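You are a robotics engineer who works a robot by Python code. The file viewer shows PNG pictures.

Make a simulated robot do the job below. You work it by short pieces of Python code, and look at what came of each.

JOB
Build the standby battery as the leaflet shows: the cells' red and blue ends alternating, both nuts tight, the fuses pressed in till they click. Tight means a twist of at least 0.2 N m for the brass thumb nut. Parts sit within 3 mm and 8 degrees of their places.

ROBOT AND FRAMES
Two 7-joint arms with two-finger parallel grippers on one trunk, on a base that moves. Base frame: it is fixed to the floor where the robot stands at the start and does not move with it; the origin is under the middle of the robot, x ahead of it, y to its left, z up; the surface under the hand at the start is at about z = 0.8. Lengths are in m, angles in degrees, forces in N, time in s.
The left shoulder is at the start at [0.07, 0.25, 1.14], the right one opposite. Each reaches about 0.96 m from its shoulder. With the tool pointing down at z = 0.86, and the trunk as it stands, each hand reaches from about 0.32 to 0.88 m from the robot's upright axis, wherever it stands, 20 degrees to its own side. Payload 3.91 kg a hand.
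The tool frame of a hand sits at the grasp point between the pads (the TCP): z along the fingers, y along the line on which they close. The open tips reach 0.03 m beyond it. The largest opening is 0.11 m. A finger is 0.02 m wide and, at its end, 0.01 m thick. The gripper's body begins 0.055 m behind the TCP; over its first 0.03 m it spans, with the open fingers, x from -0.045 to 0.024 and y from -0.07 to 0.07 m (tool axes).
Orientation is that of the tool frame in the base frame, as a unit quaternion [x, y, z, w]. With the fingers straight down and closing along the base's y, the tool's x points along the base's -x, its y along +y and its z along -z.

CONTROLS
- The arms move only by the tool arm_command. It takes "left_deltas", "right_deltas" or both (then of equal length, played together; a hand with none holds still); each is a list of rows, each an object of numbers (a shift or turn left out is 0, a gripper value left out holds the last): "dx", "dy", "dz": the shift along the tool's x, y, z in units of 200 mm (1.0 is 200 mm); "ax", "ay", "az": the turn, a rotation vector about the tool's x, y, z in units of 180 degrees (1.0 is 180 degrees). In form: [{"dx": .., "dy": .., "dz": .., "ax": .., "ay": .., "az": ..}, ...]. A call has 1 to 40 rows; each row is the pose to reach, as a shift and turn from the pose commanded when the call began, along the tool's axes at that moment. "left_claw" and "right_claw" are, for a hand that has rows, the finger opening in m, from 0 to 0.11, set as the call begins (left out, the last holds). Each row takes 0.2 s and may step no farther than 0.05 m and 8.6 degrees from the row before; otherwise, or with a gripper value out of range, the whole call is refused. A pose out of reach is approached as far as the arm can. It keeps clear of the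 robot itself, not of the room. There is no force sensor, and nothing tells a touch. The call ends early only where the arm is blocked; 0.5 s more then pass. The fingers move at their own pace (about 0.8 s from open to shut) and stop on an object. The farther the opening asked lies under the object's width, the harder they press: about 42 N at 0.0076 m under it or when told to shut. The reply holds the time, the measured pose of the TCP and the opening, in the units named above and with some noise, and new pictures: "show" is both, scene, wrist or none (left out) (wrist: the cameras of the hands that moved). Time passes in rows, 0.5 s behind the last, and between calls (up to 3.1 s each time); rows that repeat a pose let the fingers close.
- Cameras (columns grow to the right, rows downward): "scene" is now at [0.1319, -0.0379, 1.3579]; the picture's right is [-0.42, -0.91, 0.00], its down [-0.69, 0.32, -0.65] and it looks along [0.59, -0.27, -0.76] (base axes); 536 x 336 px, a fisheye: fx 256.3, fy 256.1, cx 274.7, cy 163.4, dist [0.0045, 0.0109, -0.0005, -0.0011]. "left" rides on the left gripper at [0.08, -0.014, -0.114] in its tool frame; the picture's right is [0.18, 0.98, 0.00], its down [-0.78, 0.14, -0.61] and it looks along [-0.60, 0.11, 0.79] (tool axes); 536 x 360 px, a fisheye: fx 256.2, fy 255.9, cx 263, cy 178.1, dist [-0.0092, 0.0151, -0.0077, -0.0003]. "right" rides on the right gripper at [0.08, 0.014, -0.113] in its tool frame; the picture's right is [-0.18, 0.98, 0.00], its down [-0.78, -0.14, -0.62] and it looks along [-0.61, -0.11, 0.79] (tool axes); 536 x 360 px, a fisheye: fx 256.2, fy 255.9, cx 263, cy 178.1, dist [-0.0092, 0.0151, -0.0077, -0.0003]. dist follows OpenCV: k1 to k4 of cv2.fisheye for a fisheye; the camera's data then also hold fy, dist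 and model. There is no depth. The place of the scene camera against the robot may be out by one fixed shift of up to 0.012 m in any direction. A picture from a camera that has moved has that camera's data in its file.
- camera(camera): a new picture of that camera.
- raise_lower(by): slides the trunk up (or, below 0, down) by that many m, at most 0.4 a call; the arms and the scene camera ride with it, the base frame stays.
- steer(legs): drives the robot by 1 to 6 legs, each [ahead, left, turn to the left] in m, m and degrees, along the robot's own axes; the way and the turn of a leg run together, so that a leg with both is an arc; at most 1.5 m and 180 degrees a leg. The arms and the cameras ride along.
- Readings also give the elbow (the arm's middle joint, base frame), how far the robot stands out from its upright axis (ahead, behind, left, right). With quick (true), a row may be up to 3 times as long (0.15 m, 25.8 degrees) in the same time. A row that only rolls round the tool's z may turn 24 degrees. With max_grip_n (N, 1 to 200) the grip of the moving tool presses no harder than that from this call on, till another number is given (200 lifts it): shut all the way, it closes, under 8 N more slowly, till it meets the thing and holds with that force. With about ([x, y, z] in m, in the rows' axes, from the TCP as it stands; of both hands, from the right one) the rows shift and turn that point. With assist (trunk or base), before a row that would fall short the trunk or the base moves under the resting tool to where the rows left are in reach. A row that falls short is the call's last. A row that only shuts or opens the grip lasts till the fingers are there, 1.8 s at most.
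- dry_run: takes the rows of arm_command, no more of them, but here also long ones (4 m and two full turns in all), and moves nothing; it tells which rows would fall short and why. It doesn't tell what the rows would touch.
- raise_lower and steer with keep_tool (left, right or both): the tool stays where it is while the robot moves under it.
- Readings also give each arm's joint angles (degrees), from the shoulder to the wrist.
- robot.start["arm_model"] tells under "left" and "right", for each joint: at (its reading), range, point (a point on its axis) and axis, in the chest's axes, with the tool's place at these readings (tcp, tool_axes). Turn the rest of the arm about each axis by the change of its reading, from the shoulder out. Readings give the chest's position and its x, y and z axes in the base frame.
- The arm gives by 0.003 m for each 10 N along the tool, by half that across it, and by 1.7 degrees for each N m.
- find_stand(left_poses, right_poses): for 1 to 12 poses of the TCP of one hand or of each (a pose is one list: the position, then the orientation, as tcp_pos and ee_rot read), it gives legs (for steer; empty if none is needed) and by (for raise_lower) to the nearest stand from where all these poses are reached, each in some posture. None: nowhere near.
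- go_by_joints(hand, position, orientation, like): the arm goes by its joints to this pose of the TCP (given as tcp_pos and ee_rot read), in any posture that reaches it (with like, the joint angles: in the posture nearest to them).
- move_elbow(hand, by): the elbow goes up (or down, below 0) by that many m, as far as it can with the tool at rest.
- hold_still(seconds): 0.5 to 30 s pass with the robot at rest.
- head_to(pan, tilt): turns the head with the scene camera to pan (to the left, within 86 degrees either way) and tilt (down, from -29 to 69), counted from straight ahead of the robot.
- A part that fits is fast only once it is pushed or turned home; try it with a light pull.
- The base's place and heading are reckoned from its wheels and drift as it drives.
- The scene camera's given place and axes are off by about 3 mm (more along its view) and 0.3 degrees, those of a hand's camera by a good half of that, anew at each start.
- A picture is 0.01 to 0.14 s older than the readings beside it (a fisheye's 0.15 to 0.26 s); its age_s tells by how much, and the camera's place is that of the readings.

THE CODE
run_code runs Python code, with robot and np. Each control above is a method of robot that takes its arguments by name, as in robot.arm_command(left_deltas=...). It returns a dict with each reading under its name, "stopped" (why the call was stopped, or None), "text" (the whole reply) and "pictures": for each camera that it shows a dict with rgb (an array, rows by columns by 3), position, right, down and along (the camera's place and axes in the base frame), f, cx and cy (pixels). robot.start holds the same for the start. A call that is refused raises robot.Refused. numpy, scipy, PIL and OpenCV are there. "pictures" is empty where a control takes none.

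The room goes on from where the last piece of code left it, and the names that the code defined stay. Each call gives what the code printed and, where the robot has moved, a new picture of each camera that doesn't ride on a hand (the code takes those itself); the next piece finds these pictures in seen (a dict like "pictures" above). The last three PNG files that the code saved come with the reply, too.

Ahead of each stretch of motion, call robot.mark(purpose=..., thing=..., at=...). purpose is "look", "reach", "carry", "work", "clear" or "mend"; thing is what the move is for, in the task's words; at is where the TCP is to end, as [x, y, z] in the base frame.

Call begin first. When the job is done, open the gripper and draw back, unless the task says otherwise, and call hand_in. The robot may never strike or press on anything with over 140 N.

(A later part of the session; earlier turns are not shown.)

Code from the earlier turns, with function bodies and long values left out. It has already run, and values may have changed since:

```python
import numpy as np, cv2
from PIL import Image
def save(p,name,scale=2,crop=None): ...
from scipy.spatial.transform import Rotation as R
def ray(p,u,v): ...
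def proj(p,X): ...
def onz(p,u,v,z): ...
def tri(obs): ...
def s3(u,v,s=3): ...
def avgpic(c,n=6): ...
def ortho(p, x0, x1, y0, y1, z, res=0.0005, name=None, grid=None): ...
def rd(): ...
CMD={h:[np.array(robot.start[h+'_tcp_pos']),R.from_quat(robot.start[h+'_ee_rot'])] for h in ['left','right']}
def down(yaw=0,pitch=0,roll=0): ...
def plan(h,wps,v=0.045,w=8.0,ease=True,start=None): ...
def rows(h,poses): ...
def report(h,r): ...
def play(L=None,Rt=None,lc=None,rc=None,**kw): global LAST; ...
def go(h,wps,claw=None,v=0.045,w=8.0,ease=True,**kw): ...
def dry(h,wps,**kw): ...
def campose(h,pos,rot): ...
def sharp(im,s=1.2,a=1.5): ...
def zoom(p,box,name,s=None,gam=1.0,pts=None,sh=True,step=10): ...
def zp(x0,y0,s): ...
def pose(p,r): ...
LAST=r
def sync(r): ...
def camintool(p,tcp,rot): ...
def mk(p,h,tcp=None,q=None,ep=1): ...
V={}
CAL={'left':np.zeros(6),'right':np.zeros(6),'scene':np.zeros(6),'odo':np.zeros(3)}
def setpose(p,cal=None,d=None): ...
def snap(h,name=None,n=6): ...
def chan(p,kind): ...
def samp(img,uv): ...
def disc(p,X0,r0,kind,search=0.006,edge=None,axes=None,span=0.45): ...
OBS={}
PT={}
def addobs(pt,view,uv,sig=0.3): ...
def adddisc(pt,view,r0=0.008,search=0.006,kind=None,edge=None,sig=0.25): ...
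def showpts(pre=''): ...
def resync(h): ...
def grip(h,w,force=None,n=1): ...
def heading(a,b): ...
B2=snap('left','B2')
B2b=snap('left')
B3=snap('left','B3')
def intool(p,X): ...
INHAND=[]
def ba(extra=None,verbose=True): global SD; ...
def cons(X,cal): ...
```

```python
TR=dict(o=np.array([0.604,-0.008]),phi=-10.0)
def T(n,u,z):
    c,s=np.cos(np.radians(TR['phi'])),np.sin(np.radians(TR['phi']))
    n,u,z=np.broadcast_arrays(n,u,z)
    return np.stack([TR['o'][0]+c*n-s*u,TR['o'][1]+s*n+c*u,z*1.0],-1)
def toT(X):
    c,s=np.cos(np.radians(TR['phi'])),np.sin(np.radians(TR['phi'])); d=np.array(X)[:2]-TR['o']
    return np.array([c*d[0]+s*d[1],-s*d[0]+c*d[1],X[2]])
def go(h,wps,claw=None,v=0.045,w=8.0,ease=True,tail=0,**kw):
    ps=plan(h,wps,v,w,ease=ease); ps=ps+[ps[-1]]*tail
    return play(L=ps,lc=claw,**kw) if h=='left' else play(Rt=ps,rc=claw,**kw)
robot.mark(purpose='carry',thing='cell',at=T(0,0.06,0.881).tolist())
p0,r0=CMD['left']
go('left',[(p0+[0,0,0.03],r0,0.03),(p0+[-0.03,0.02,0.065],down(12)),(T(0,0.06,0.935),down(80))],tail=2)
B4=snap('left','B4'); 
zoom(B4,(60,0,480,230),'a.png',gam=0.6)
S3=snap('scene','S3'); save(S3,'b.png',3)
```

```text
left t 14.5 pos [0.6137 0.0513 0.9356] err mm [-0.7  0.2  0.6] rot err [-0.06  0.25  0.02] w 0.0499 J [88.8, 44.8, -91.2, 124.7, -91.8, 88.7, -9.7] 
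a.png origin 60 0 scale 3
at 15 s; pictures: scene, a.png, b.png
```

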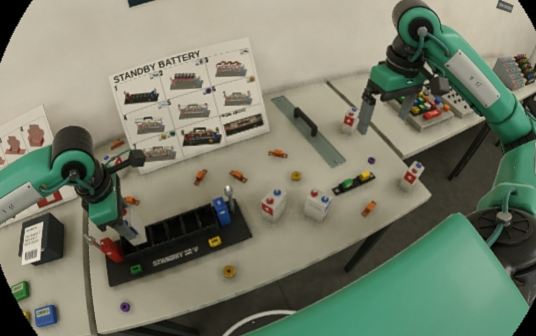

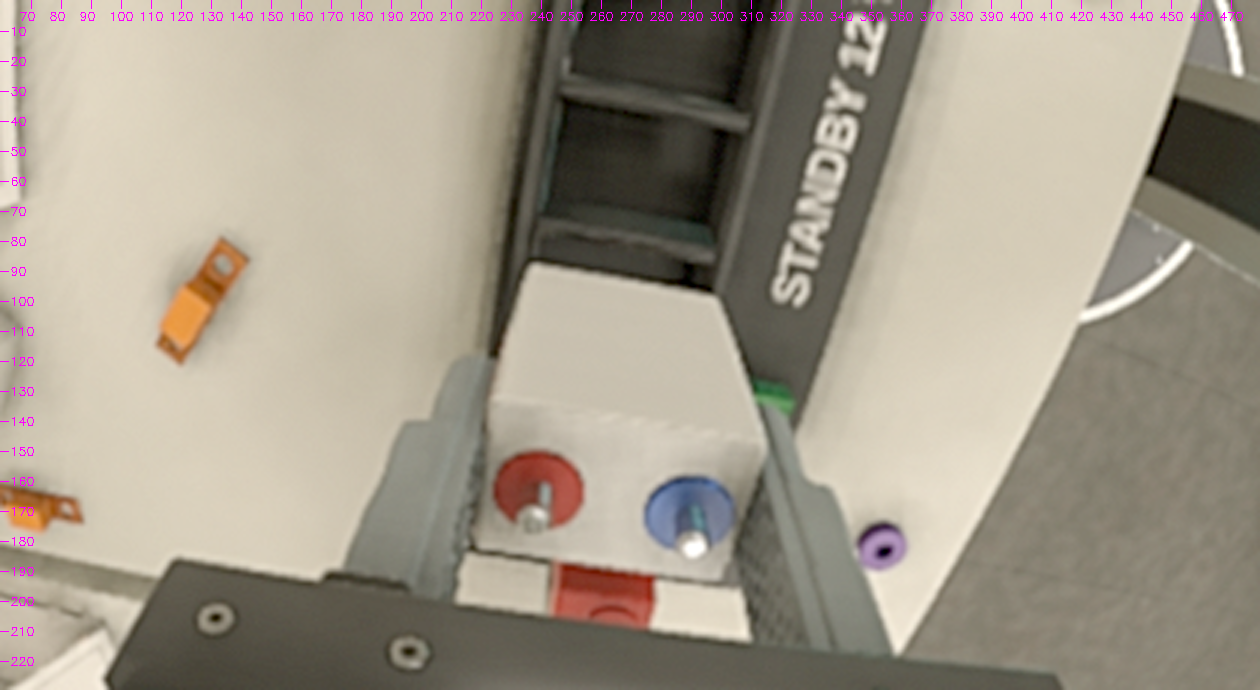

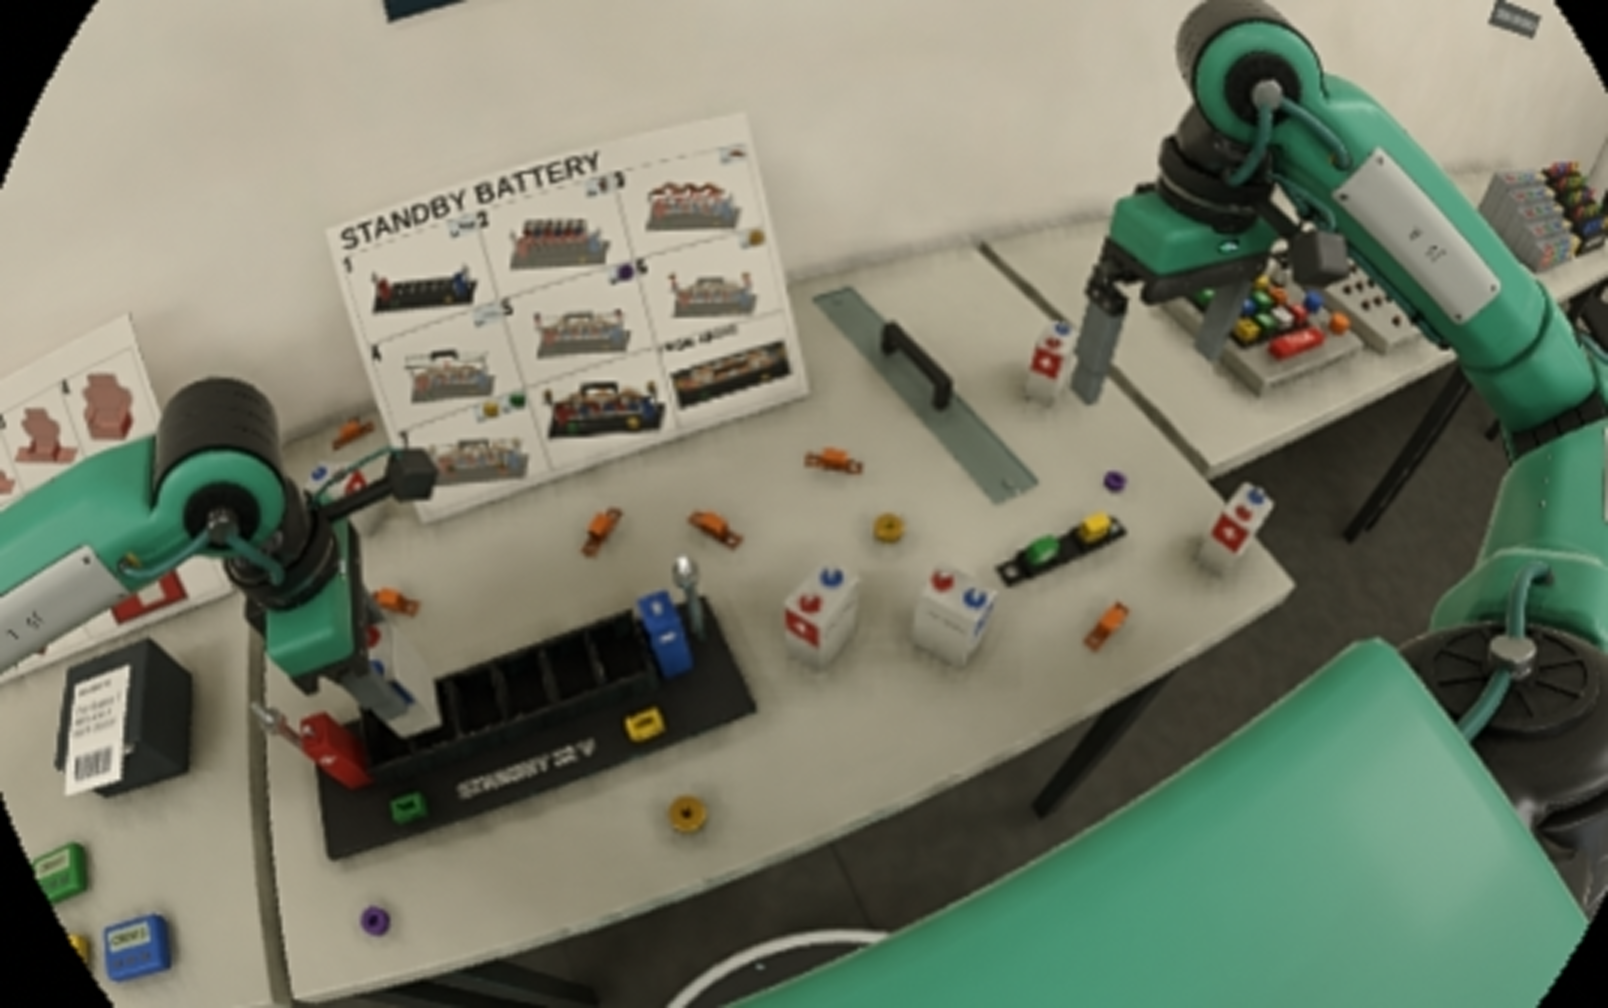

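```python
def addhole(n,v,sig=0.35,search=0.004):
    p=V[v]; X,rad,e=disc(dict(p,rgb=255-p['rgb']),PT[n],0.0035,'orange',search,'orange',span=0.55); print(n,v,X.round(4),PT[n].round(4),round(rad*1000,2),round(e*1000,2)); addobs(n,v,proj(p,X),sig); return X
addhole('h1a','B4'); addhole('h6a','B4',0.5)
ba(cons); showpts('h1'); showpts('D')
for c in ['red','blue']:
    X=B4['tcp']+B4['rot'].apply(intool(B3,PT['D_'+c+'_h'])); X,rad,e=disc(B4,X,0.0085,c,0.003,{'red':'notg','blue':'notr'}[c]); print((intool(B4,X)*1000).round(2))
def orthoT(p,n0,n1,u0,u1,z,res=0.0002,name=None,gam=1.0,grid=0.01,lines=(),ul=(),nl=(),sh=True):
    ns=np.arange(n1,n0,-res); us=np.arange(u1,u0,-res)
    N,U=np.meshgrid(ns,us,indexing='ij')
    uv=proj(p,T(N,U,z)).astype(np.float32)
    src=sharp(p['rgb'],1.2,0.8) if sh else p['rgb']
    im=cv2.remap((255*(src/255.)**gam).astype(np.uint8),uv[...,0],uv[...,1],cv2.INTER_CUBIC)
    for x in np.arange(np.ceil(n0/grid)*grid,n1,grid):
        r=int(round((n1-x)/res)); cv2.line(im,(0,r),(10,r),(255,0,255),1); cv2.putText(im,'%d'%round(x*1000),(12,r+4),0,0.4,(255,0,255),1)
    for y in np.arange(np.ceil(u0/grid)*grid,u1,grid):
        c=int(round((u1-y)/res)); cv2.line(im,(c,0),(c,10),(255,0,255),1); cv2.putText(im,'%d'%round(y*1000),(c-10,22),0,0.4,(255,0,255),1)
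    for y in ul:
        c=int(round((u1-y)/res)); im[::4,c]=(0,255,0)
    for x in nl:
        r=int(round((n1-x)/res)); im[r,::4]=(0,255,0)
    if name: Image.fromarray(im).save(name)
    return im
ims=[orthoT(V[v],-0.04,0.04,-0.15,0.15,0.836,gam=0.5,ul=np.arange(-0.12,0.121,0.04),nl=[-0.027,0.027]) for v in ['B4','L0','S2','R0']]
Image.fromarray(np.vstack(ims[:2])).save('a.png'); Image.fromarray(np.vstack(ims[2:])).save('b.png')
```

```text
h1a B4 [0.7532 0.042  0.8   ] [0.754  0.0411 0.8   ] 3.53 0.1
h6a B4 [0.8751 0.151  0.8   ] [0.875 0.15  0.8  ] 2.81 0.08
chi2 35.8 dof 103
left [ 0.31 -1.76  0.51] [-0.06  0.12 -0.3 ] sd [0.8  0.44 0.93] [0.14 0.13 0.1 ]
right [ 2.05  0.7  -1.18] [ 0.02  0.12 -0.12] sd [1.27 1.41 1.33] [0.19 0.14 0.13]
scene [-6.1   4.58 11.21] [ 0.16  0.18 -0.11] sd [2.21 3.14 1.75] [0.28 0.19 0.13]
h1a [0.7532 0.0412 0.7998] [1.  0.8 1.7]
D_blue [ 0.7716 -0.0394  0.8738] [1.1 0.6 1.3]
D_blue_h [ 0.7718 -0.0403  0.8738] [1.  0.4 1.3]
D_red [ 0.7706 -0.0674  0.8737] [1.1 0.5 1.3]
D_red_h [ 0.7707 -0.0683  0.8738] [1.  0.4 1.3]
[  0.5  -14.07   1.38]
[ 0.35 14.24  1.35]
at 15 s; pictures: a.png, b.png
```

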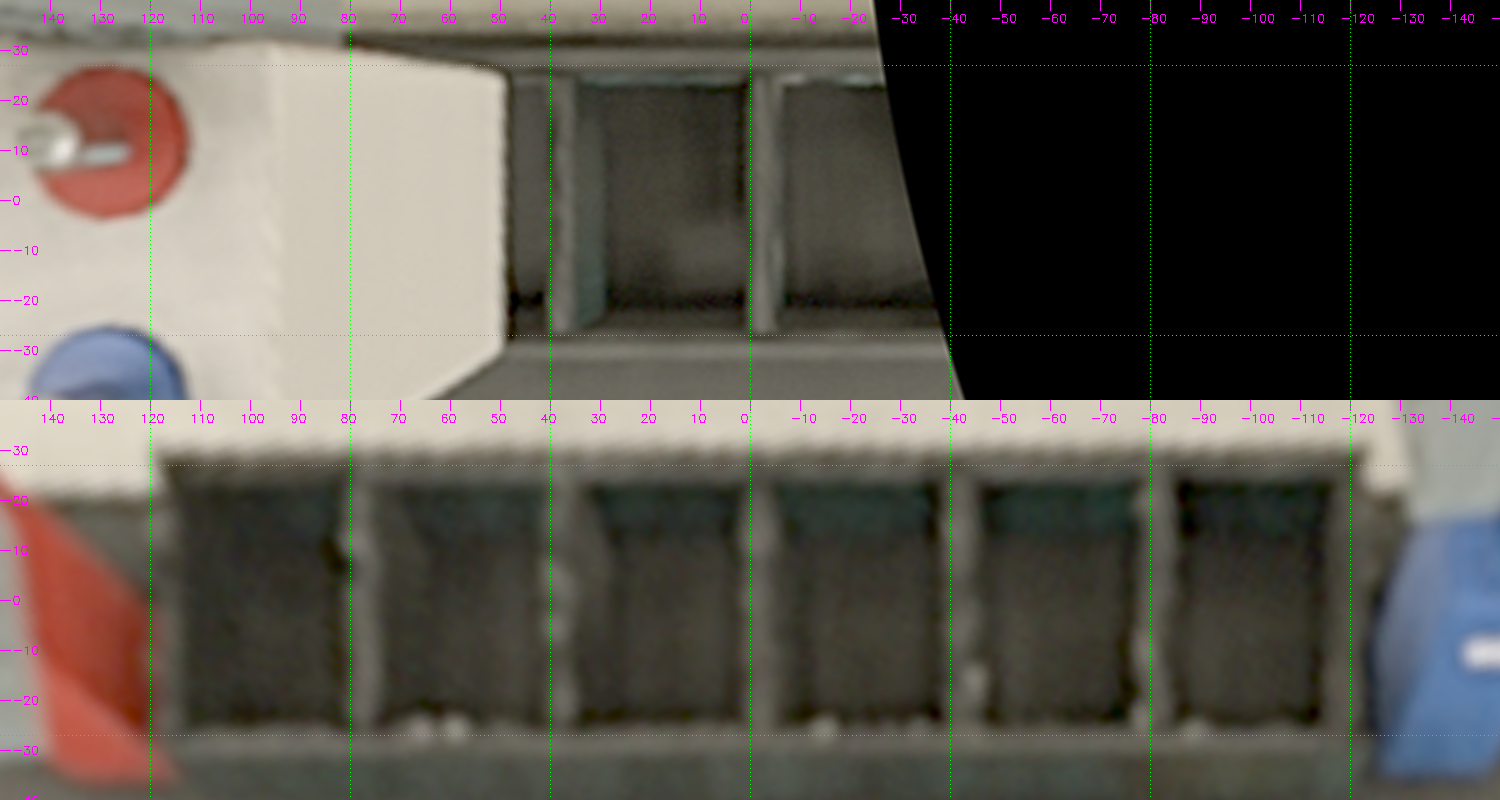

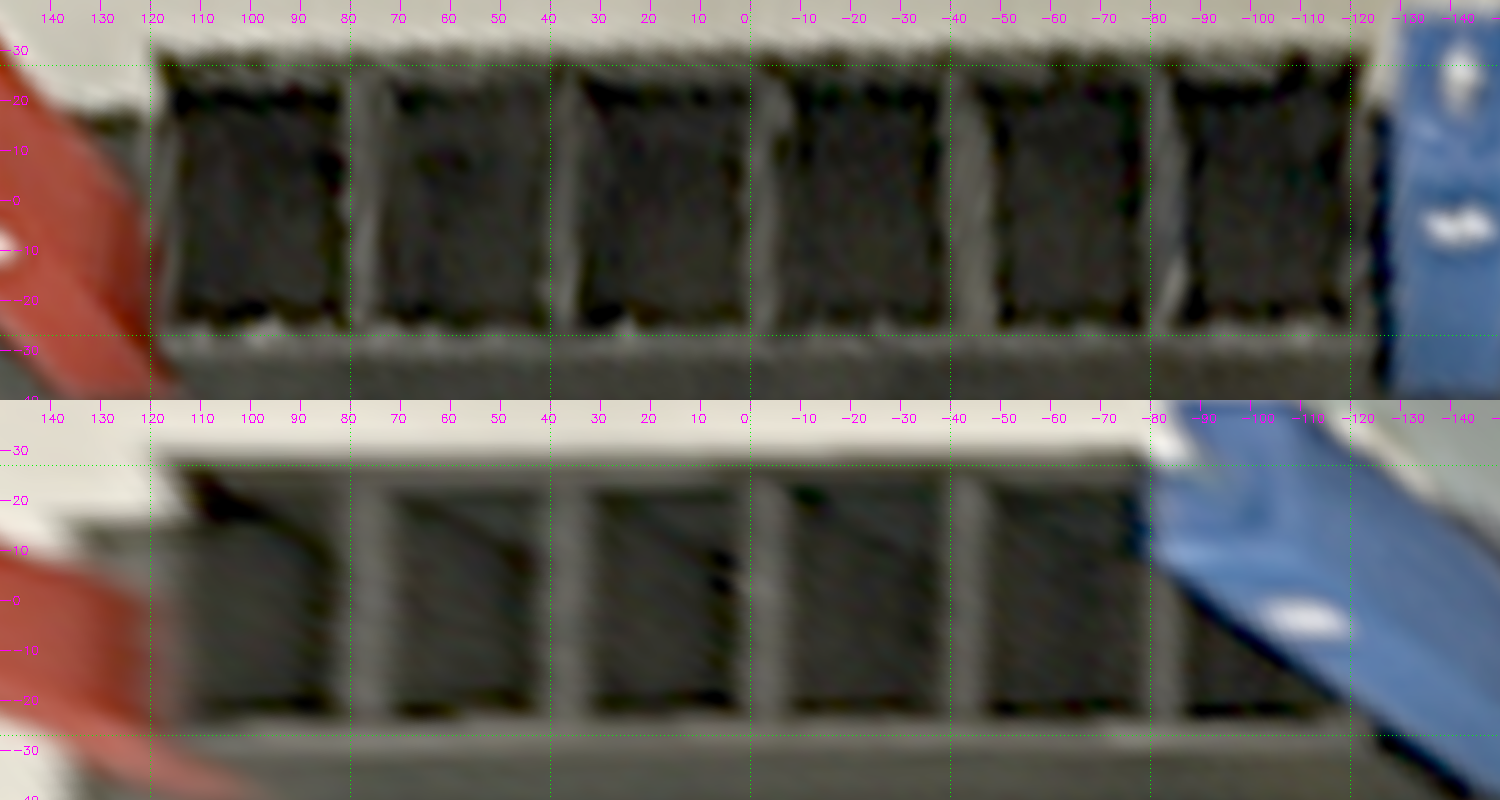

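```python
TR['o']=T(-0.0008,-0.0024,0)[:2]
im=orthoT(V['B4'],-0.04,0.04,0.0,0.12,0.8585,res=0.0001,gam=0.6,ul=[0.0464],nl=[-0.025,0.025],name='a.png')
print(toT(B4['tcp']))
def bias(h):
    return np.array(LAST[h+'_tcp_pos'])-CMD[h][0]
b=bias('left')
tgt=T(0,0.0604,0.916)
go('left',[(tgt-b+[0,0,0.008],down(80),0.02),(tgt-b,down(80),0.01)],tail=2)
B5=snap('left','B5'); print(toT(B5['tcp']))
orthoT(B5,-0.04,0.04,-0.02,0.10,0.836,res=0.0001,gam=0.5,ul=[0,0.04,0.044],nl=[-0.025,0.025,-0.03,0.03],name='b.png');
```

```text
[5.52982686e-05 6.24834871e-02 9.35600000e-01]
left t 15.6 pos [0.614  0.0489 0.9167] err mm [-0.  -0.1  1.3] rot err [-0.06  0.25 -0.07] w 0.0499 J [86.9, 44.4, -92.3, 124.4, -94.3, 87.4, -9.5] 
[7.67496221e-04 6.01720429e-02 9.16700000e-01]
at 16 s; pictures: scene, a.png, b.png
```

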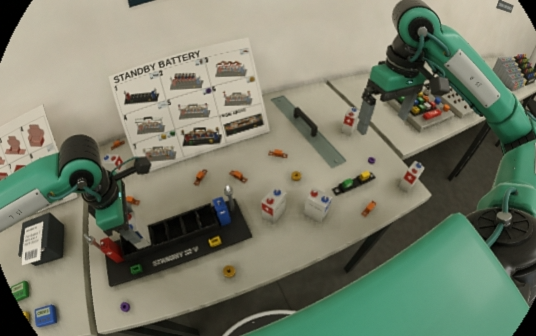

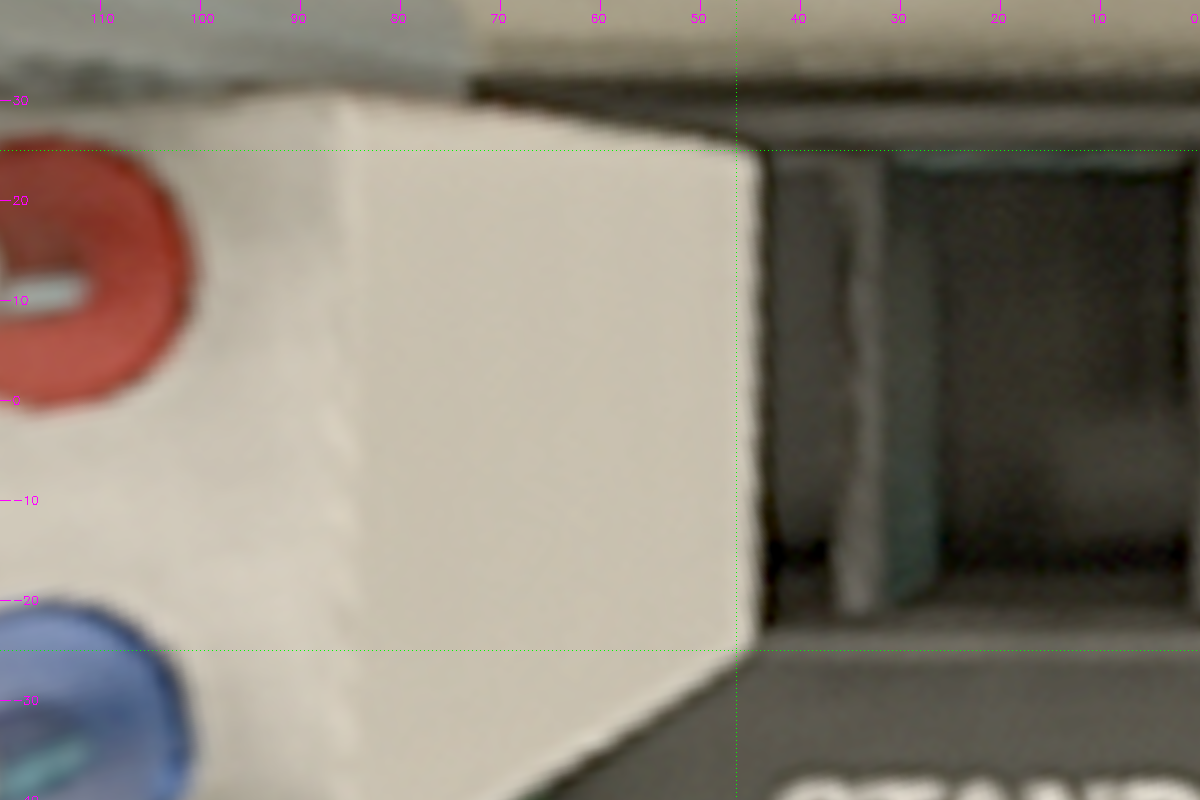

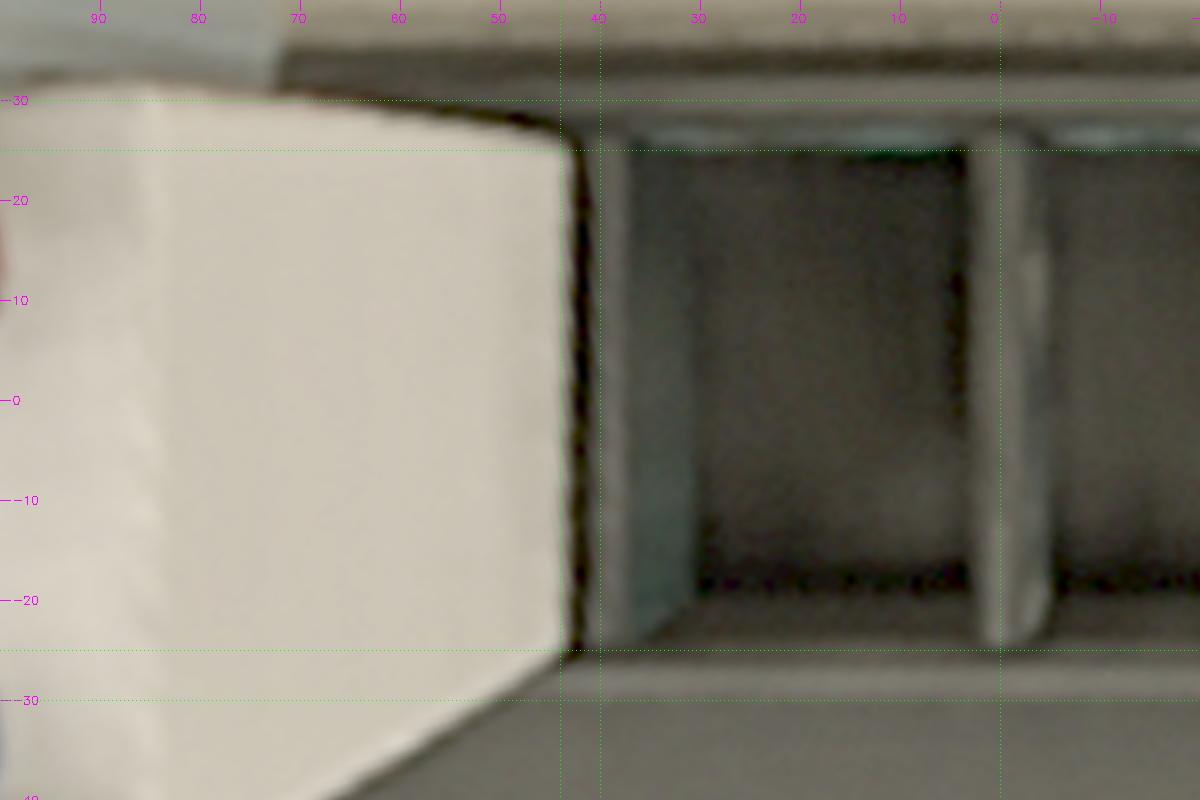

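```python
ims=[orthoT(B5,-0.035,0.035,0.03,0.09,z,res=0.0001,gam=1.5,ul=[0.0597-0.017,0.0597,0.0597+0.017],nl=[-0.0242,0.0258],sh=False) for z in [0.9167-0.0025,0.9167-0.077]]
Image.fromarray(np.hstack(ims)).save('a.png')
def profile(p,n,u,z,kind='bright'):
    img=chan(p,kind) if kind!='lin' else ((p['rgb']/255.)**2.2).mean(2)*255
    return samp(img,proj(p,T(n,u,z)))
us=np.arange(-0.01,0.05,0.0005)
N,U=np.meshgrid(np.linspace(-0.015,0.015,15),us,indexing='ij')
pr=profile(B5,N,U,0.836).mean(0); print([(round(u*1000,1),int(v)) for u,v in zip(us,pr)])
```

```text
[(np.float64(-10.0), 17), (np.float64(-9.5), 18), (np.float64(-9.0), 18), (np.float64(-8.5), 18), (np.float64(-8.0), 17), (np.float64(-7.5), 17), (np.float64(-7.0), 15), (np.float64(-6.5), 15), (np.float64(-6.0), 15), (np.float64(-5.5), 15), (np.float64(-5.0), 18), (np.float64(-4.5), 21), (np.float64(-4.0), 25), (np.float64(-3.5), 27), (np.float64(-3.0), 29), (np.float64(-2.5), 31), (np.float64(-2.0), 33), (np.float64(-1.5), 35), (np.float64(-1.0), 37), (np.float64(-0.5), 38), (np.float64(0.0), 38), (np.float64(0.5), 36), (np.float64(1.0), 32), (np.float64(1.5), 28), (np.float64(2.0), 24), (np.float64(2.5), 19), (np.float64(3.0), 14), (np.float64(3.5), 10), (np.float64(4.0), 8), (np.float64(4.5), 8), (np.float64(5.0), 8), (np.float64(5.5), 9), (np.float64(6.0), 10), (np.float64(6.5), 11), (np.float64(7.0), 11), (np.float64(7.5), 12), (np.float64(8.0), 11), (np.float64(8.5), 11), (np.float64(9.0), 11), (np.float64(9.5), 11), (np.float64(10.0), 11), (np.float64(10.5), 11), (np.float64(11.0), 11), (np.float64(11.5), 11), (np.float64(12.0), 11), (np.float64(12.5), 11), (np.float64(13.0), 11), (np.float64(13.5), 11), (np.float64(14.0), 11), (np.float64(14.5), 12), (np.float64(15.0), 12), (np.float64(15.5), 12), (np.float64(16.0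), 12), (np.float64(16.5), 12), (np.float64(17.0), 12), (np.float64(17.5), 12), (np.float64(18.0), 12), (np.float64(18.5), 12), (np.float64(19.0), 12), (np.float64(19.5), 12), (np.float64(20.0), 12), (np.float64(20.5), 12), (np.float64(21.0), 12), (np.float64(21.5), 12), (np.float64(22.0), 12), (np.float64(22.5), 12), (np.float64(23.0), 12), (np.float64(23.5), 12), (np.float64(24.0), 12), (np.float64(24.5), 12), (np.float64(25.0), 12), (np.float64(25.5), 12), (np.float64(26.0), 12), (np.float64(26.5), 13), (np.float64(27.0), 12), (np.float64(27.5), 12), (np.float64(28.0), 11), (np.float64(28.5), 11), (np.float64(29.0), 10), (np.float64(29.5), 10), (np.float64(30.0), 10), (np.float64(30.5), 11), (np.float64(31.0), 13), (np.float64(31.5), 15), (np.float64(32.0), 16), (np.float64(32.5), 17), (np.float64(33.0), 18), (np.float64(33.5), 18), (np.float64(34.0), 18), (np.float64(34.5), 19), (np.float64(35.0), 19), (np.float64(35.5), 19), (np.float64(36.0), 20), (np.float64(36.5), 20), (np.float64(37.0), 23), (np.float64(37.5), 27), (np.float64(38.0), 31), (np.float64(38.5), 34), (np.float64(39.0), 35), (np.float64(39.5), 32), (np.float64(40.0), 28), (np.float64(40.5), 22), (np.float64(41.0), 15), (np.float64(41.5), 10), (np.float64(42.0), 11), (np.float64(42.5), 21), (np.float64(43.0), 40), (np.float64(43.5), 65), (np.float64(44.0), 89), (np.float64(44.5), 108), (np.float64(45.0), 121), (np.float64(45.5), 127), (np.float64(46.0), 130), (np.float64(46.5), 131), (np.float64(47.0), 132), (np.float64(47.5), 133), (np.float64(48.0), 134), (np.float64(48.5), 135), (np.float64(49.0), 137), (np.float64(49.5), 139)]
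at 16 s; pictures: a.png
```

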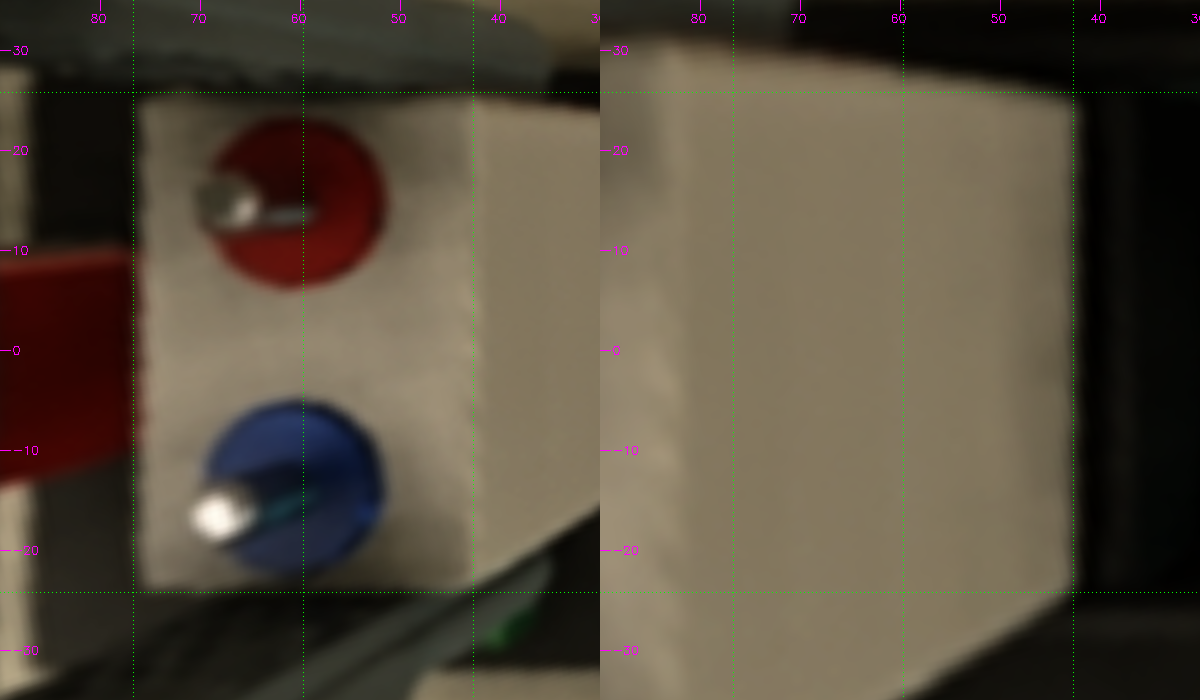

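```python
p0,r0=CMD['left']
d=T(-0.0004,0.0002,0)-T(0,0,0)
go('left',[(p0+d+[0,0,-0.012],r0,0.006),(p0+d+[0,0,-0.034],r0,0.012)],tail=1)
print(toT(LAST['left_tcp_pos']))
B6=snap('left'); save(B6,'a.png',3)
```

```text
left t 17.1 pos [0.6157 0.05   0.8869] err mm [2.1 0.7 5.5] rot err [-0.18 -0.15  0.18] w 0.0499 J [84.0, 44.2, -94.0, 123.7, -98.3, 85.5, -9.6] 
[0.00225066 0.06155053 0.8869    ]
at 17 s; pictures: scene, a.png
```

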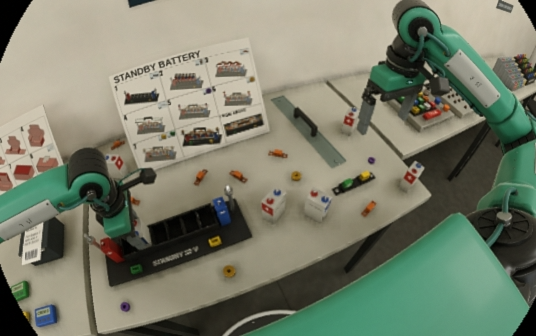

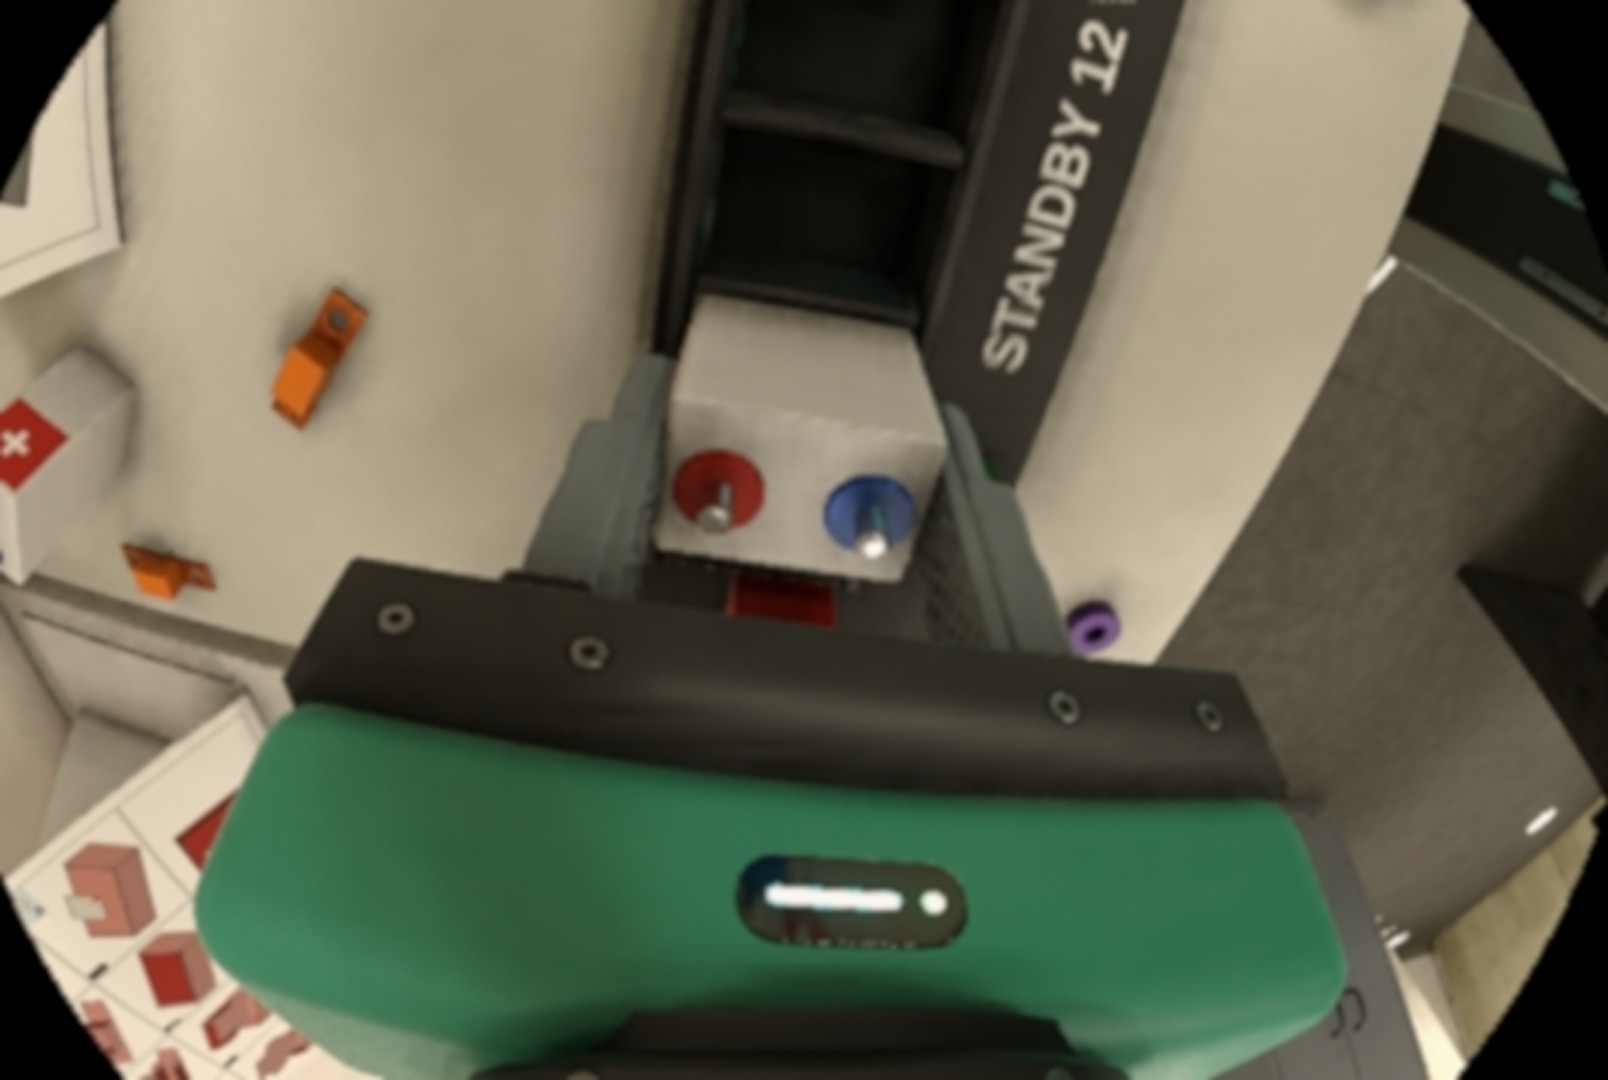

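```python
def go(h,wps,claw=None,v=0.045,w=8.0,ease=True,tail=0,head=0,**kw):
    ps=plan(h,wps,v,w,ease=ease); ps=[tuple(CMD[h])]*head+ps+[ps[-1]]*tail
    return play(L=ps,lc=claw,**kw) if h=='left' else play(Rt=ps,rc=claw,**kw)
def cellpose(k):
    return (PT[k+'_red']+PT[k+'_blue'])/2, heading(PT[k+'_red'],PT[k+'_blue'])
p0,r0=CMD['left']
robot.mark(purpose='clear',thing='cell',at=(p0+[0,0,0.06]).tolist())
go('left',[(p0+[0,0,0.06],r0)],claw=0.072,head=1,tail=1)
B7=snap('left','B7'); B7['loose']=5; save(B7,'a.png',3)
c,hd=cellpose('E'); print(c,hd)
robot.mark(purpose='reach',thing='cell',at=[c[0],c[1],0.875])
go('left',[((0.75,0.06,0.96),down(20)),((c[0],c[1],0.935),down(hd-90))],tail=2)
B8=snap('left','B8'); save(B8,'b.png',3)
for k in ['E_red','E_blue']: adddisc(k,'B8')
```

```text
left t 18.8 pos [0.6134 0.0492 0.942 ] err mm [-0.2 -0.1  0.6] rot err [-0.09 -0.07  0.18] w 0.0718 J [90.4, 44.4, -91.2, 124.9, -90.4, 89.0, -9.1] 
[0.88766309 0.0639727  0.87375045] 51.02727141551809
left t 22.6 pos [0.8886 0.0628 0.9356] err mm [ 0.9 -1.2  0.6] rot err [-0.21  0.44 -0.03] w 0.0718 J [88.9, 31.3, -89.6, 71.2, -90.5, 89.6, -168.7] 
E_red B8 [0.8807 0.0531 0.8737] r 8.34 e 0.15
E_blue B8 [0.8987 0.0746 0.8738] r 8.39 e 0.15
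at 23 s; pictures: scene, a.png, b.png
```

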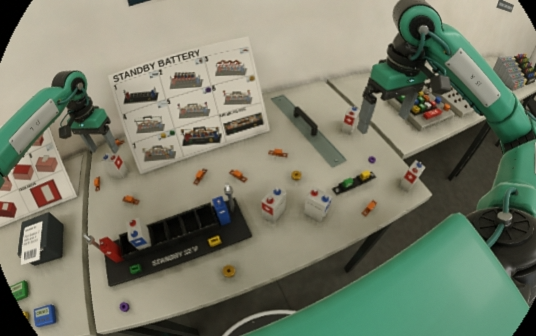

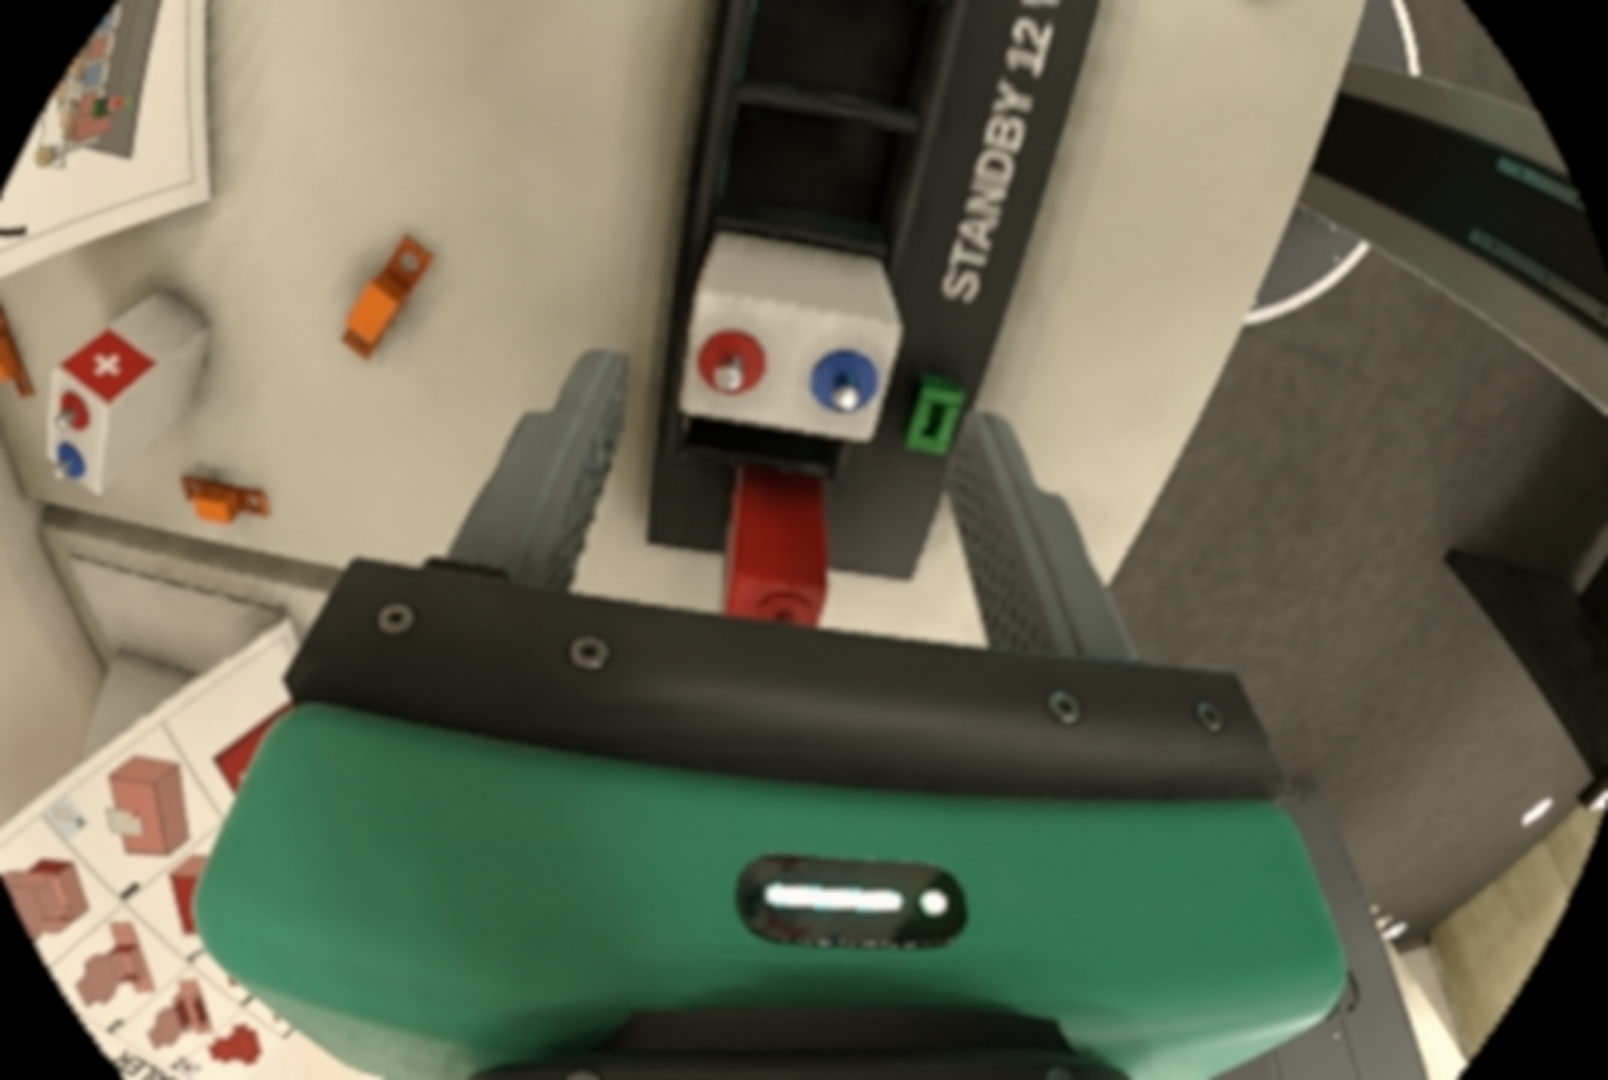

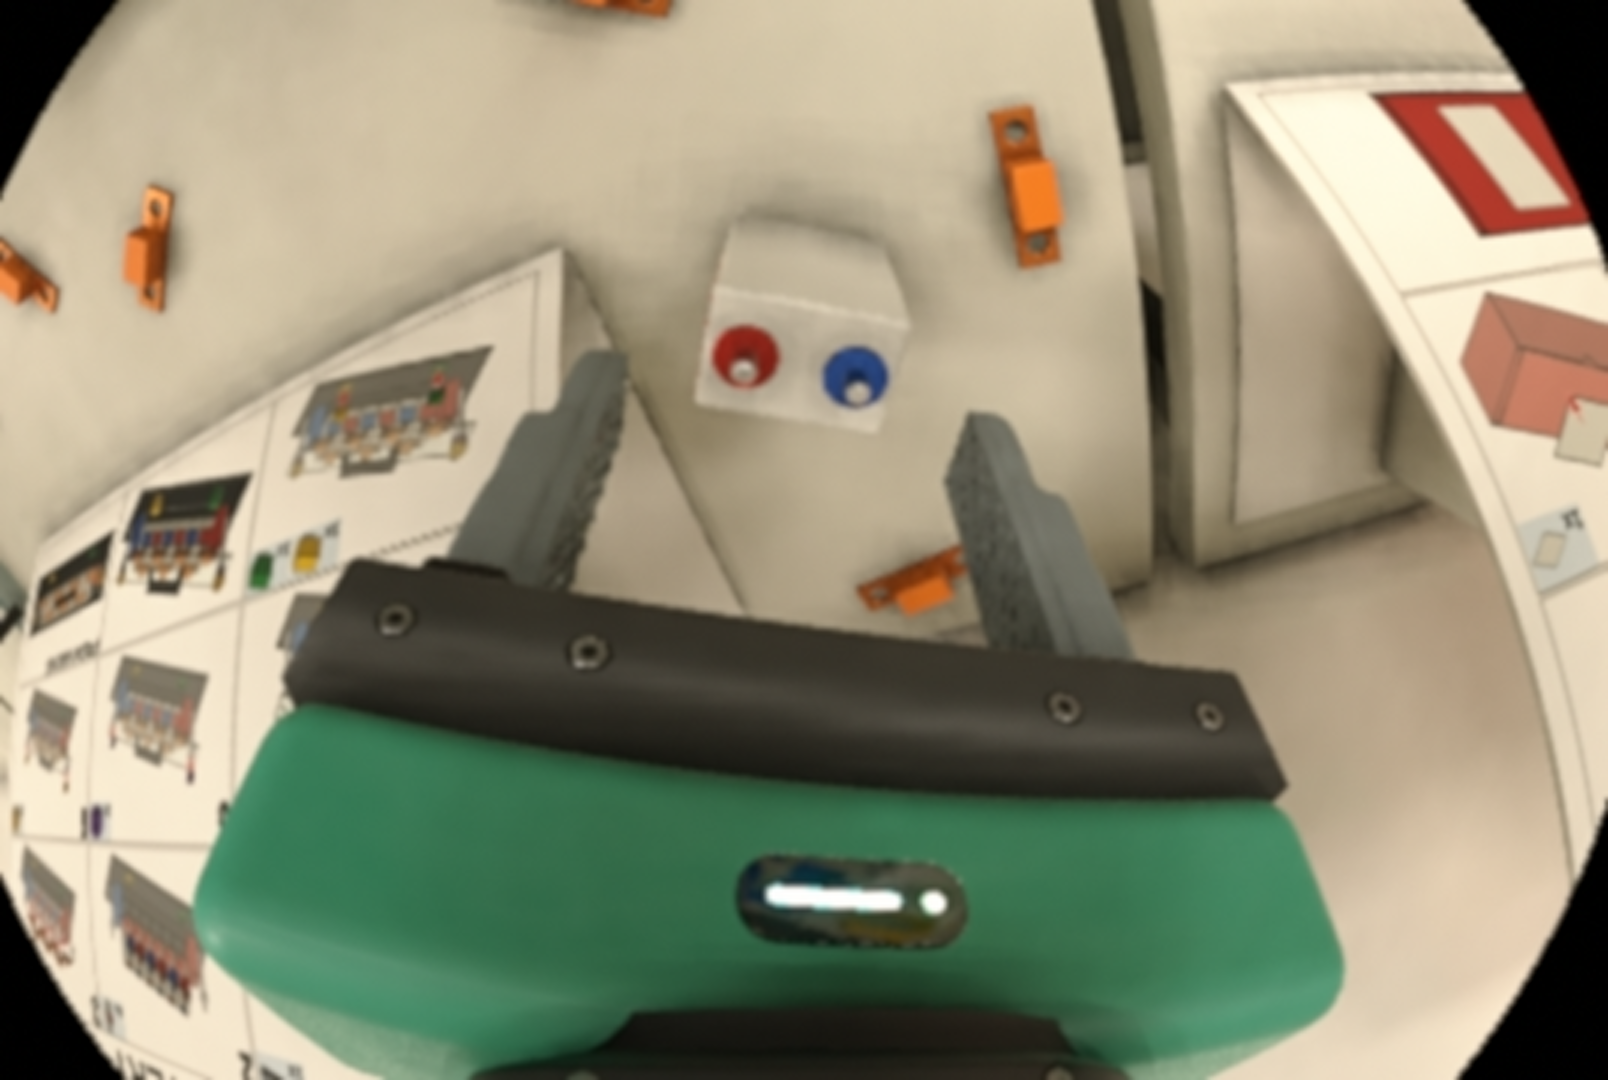

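```python
addhole('h6a','B8'); addhole('h2a','B8',0.5); addhole('h1a','B7'); addhole('h6a','B7',0.5)
for k in ['E_red','E_blue']: adddisc(k,'B7',sig=0.4)
PT['P2_red']=T(0.014,0.06,0.886); PT['P2_blue']=T(-0.014,0.06,0.886)
for k in ['P2_red','P2_blue']: print(toT(adddisc(k,'B7')))
PT['h6b']=np.array([0.914,0.143,0.80]); addhole('h6b','B8',0.5,0.006)
ba(cons); showpts('E'); showpts('h6')
c,hd=cellpose('E'); b=bias('left')
tg=np.array([c[0],c[1],0.8752])-b
dry('left',[(tg,down(hd-90))])
go('left',[(tg+[0,0,0.035],down(hd-90)),(tg,down(hd-90),0.025)])
grip('left',0.0,force=30)
B9=snap('left','B9'); save(B9,'a.png',3)
def inhand(p,z=0.0013):
    o={}
    for sgn in [1,-1]:
        X=p['tcp']+p['rot'].apply([0,sgn*0.014,z]); uv=proj(p,X+p['rot'].apply([0.005,0,0])).round().astype(int); px=p['rgb'][uv[1],uv[0]].astype(int)
        c='red' if px[0]>px[2] else 'blue'
        X,rad,e=disc(p,X,0.0085,c,0.005,{'red':'notg','blue':'notr'}[c]); o[c]=intool(p,X); print(c,(o[c]*1000).round(2),round(rad*1000,2))
    return o
ih=inhand(B9)
```

```text
h6a B8 [0.8755 0.1496 0.7998] [0.8746 0.1502 0.7998] 3.47 0.06
h2a B8 [ 0.7172 -0.1383  0.7998] [ 0.7173 -0.1375  0.7998] 2.95 0.1
h1a B7 [0.7547 0.0406 0.7998] [0.7532 0.0412 0.7998] 3.38 0.08
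h6a B7 [0.876  0.1493 0.7998] [0.8746 0.1502 0.7998] 3.0 0.29
E_red B7 [0.8803 0.0534 0.8737] r 8.23 e 0.26
E_blue B7 [0.8982 0.0749 0.8738] r 8.32 e 0.22
P2_red B7 [0.6285 0.046  0.886 ] r 8.35 e 0.12
[0.01552377 0.05985973 0.886     ]
P2_blue B7 [0.6011 0.0509 0.886 ] r 8.37 e 0.12
[-0.01230411  0.05990141  0.886     ]
h6b B8 [0.9145 0.1417 0.8   ] [0.914 0.143 0.8  ] 3.5 0.19
chi2 42.7 dof 118
left [ 0.76 -1.65  0.95] [-0.14 -0.   -0.25] sd [0.65 0.4  0.85] [0.13 0.1  0.09]
right [ 2.47  0.44 -0.94] [ 0.05  0.07 -0.05] sd [1.23 1.24 1.31] [0.19 0.14 0.13]
scene [-5.82  5.43 10.87] [ 0.22  0.2  -0.04] sd [2.05 3.05 1.58] [0.27 0.17 0.12]
E_blue [0.8982 0.0747 0.8733] [0.5 0.4 1.1]
E_red [0.8803 0.0531 0.8732] [0.5 0.4 1.1]
h6a [0.8751 0.1494 0.8   ] [0.7 0.6 1.2]
h6b [0.9141 0.1415 0.8   ] [0.9 0.8 1.2]
3 every row is in reach
left t 23.9 pos [0.8897 0.0658 0.8745] err mm [ 1.3  0.7 -0.1] rot err [0.05 0.47 0.26] w 0.0718 J [84.3, 30.7, -91.7, 69.7, -92.7, 84.1, -169.8] 
left t 25.7 pos [0.8894 0.0655 0.8748] err mm [1.  0.4 0.2] rot err [-0.03  0.25  0.37] w 0.0499 J [84.3, 30.8, -91.7, 70.0, -92.9, 83.9, -169.6] 
blue [ 0.04 13.84  1.3 ] 8.59
red [  0.26 -14.35   1.3 ] 8.6
at 26 s; pictures: scene, a.png
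```

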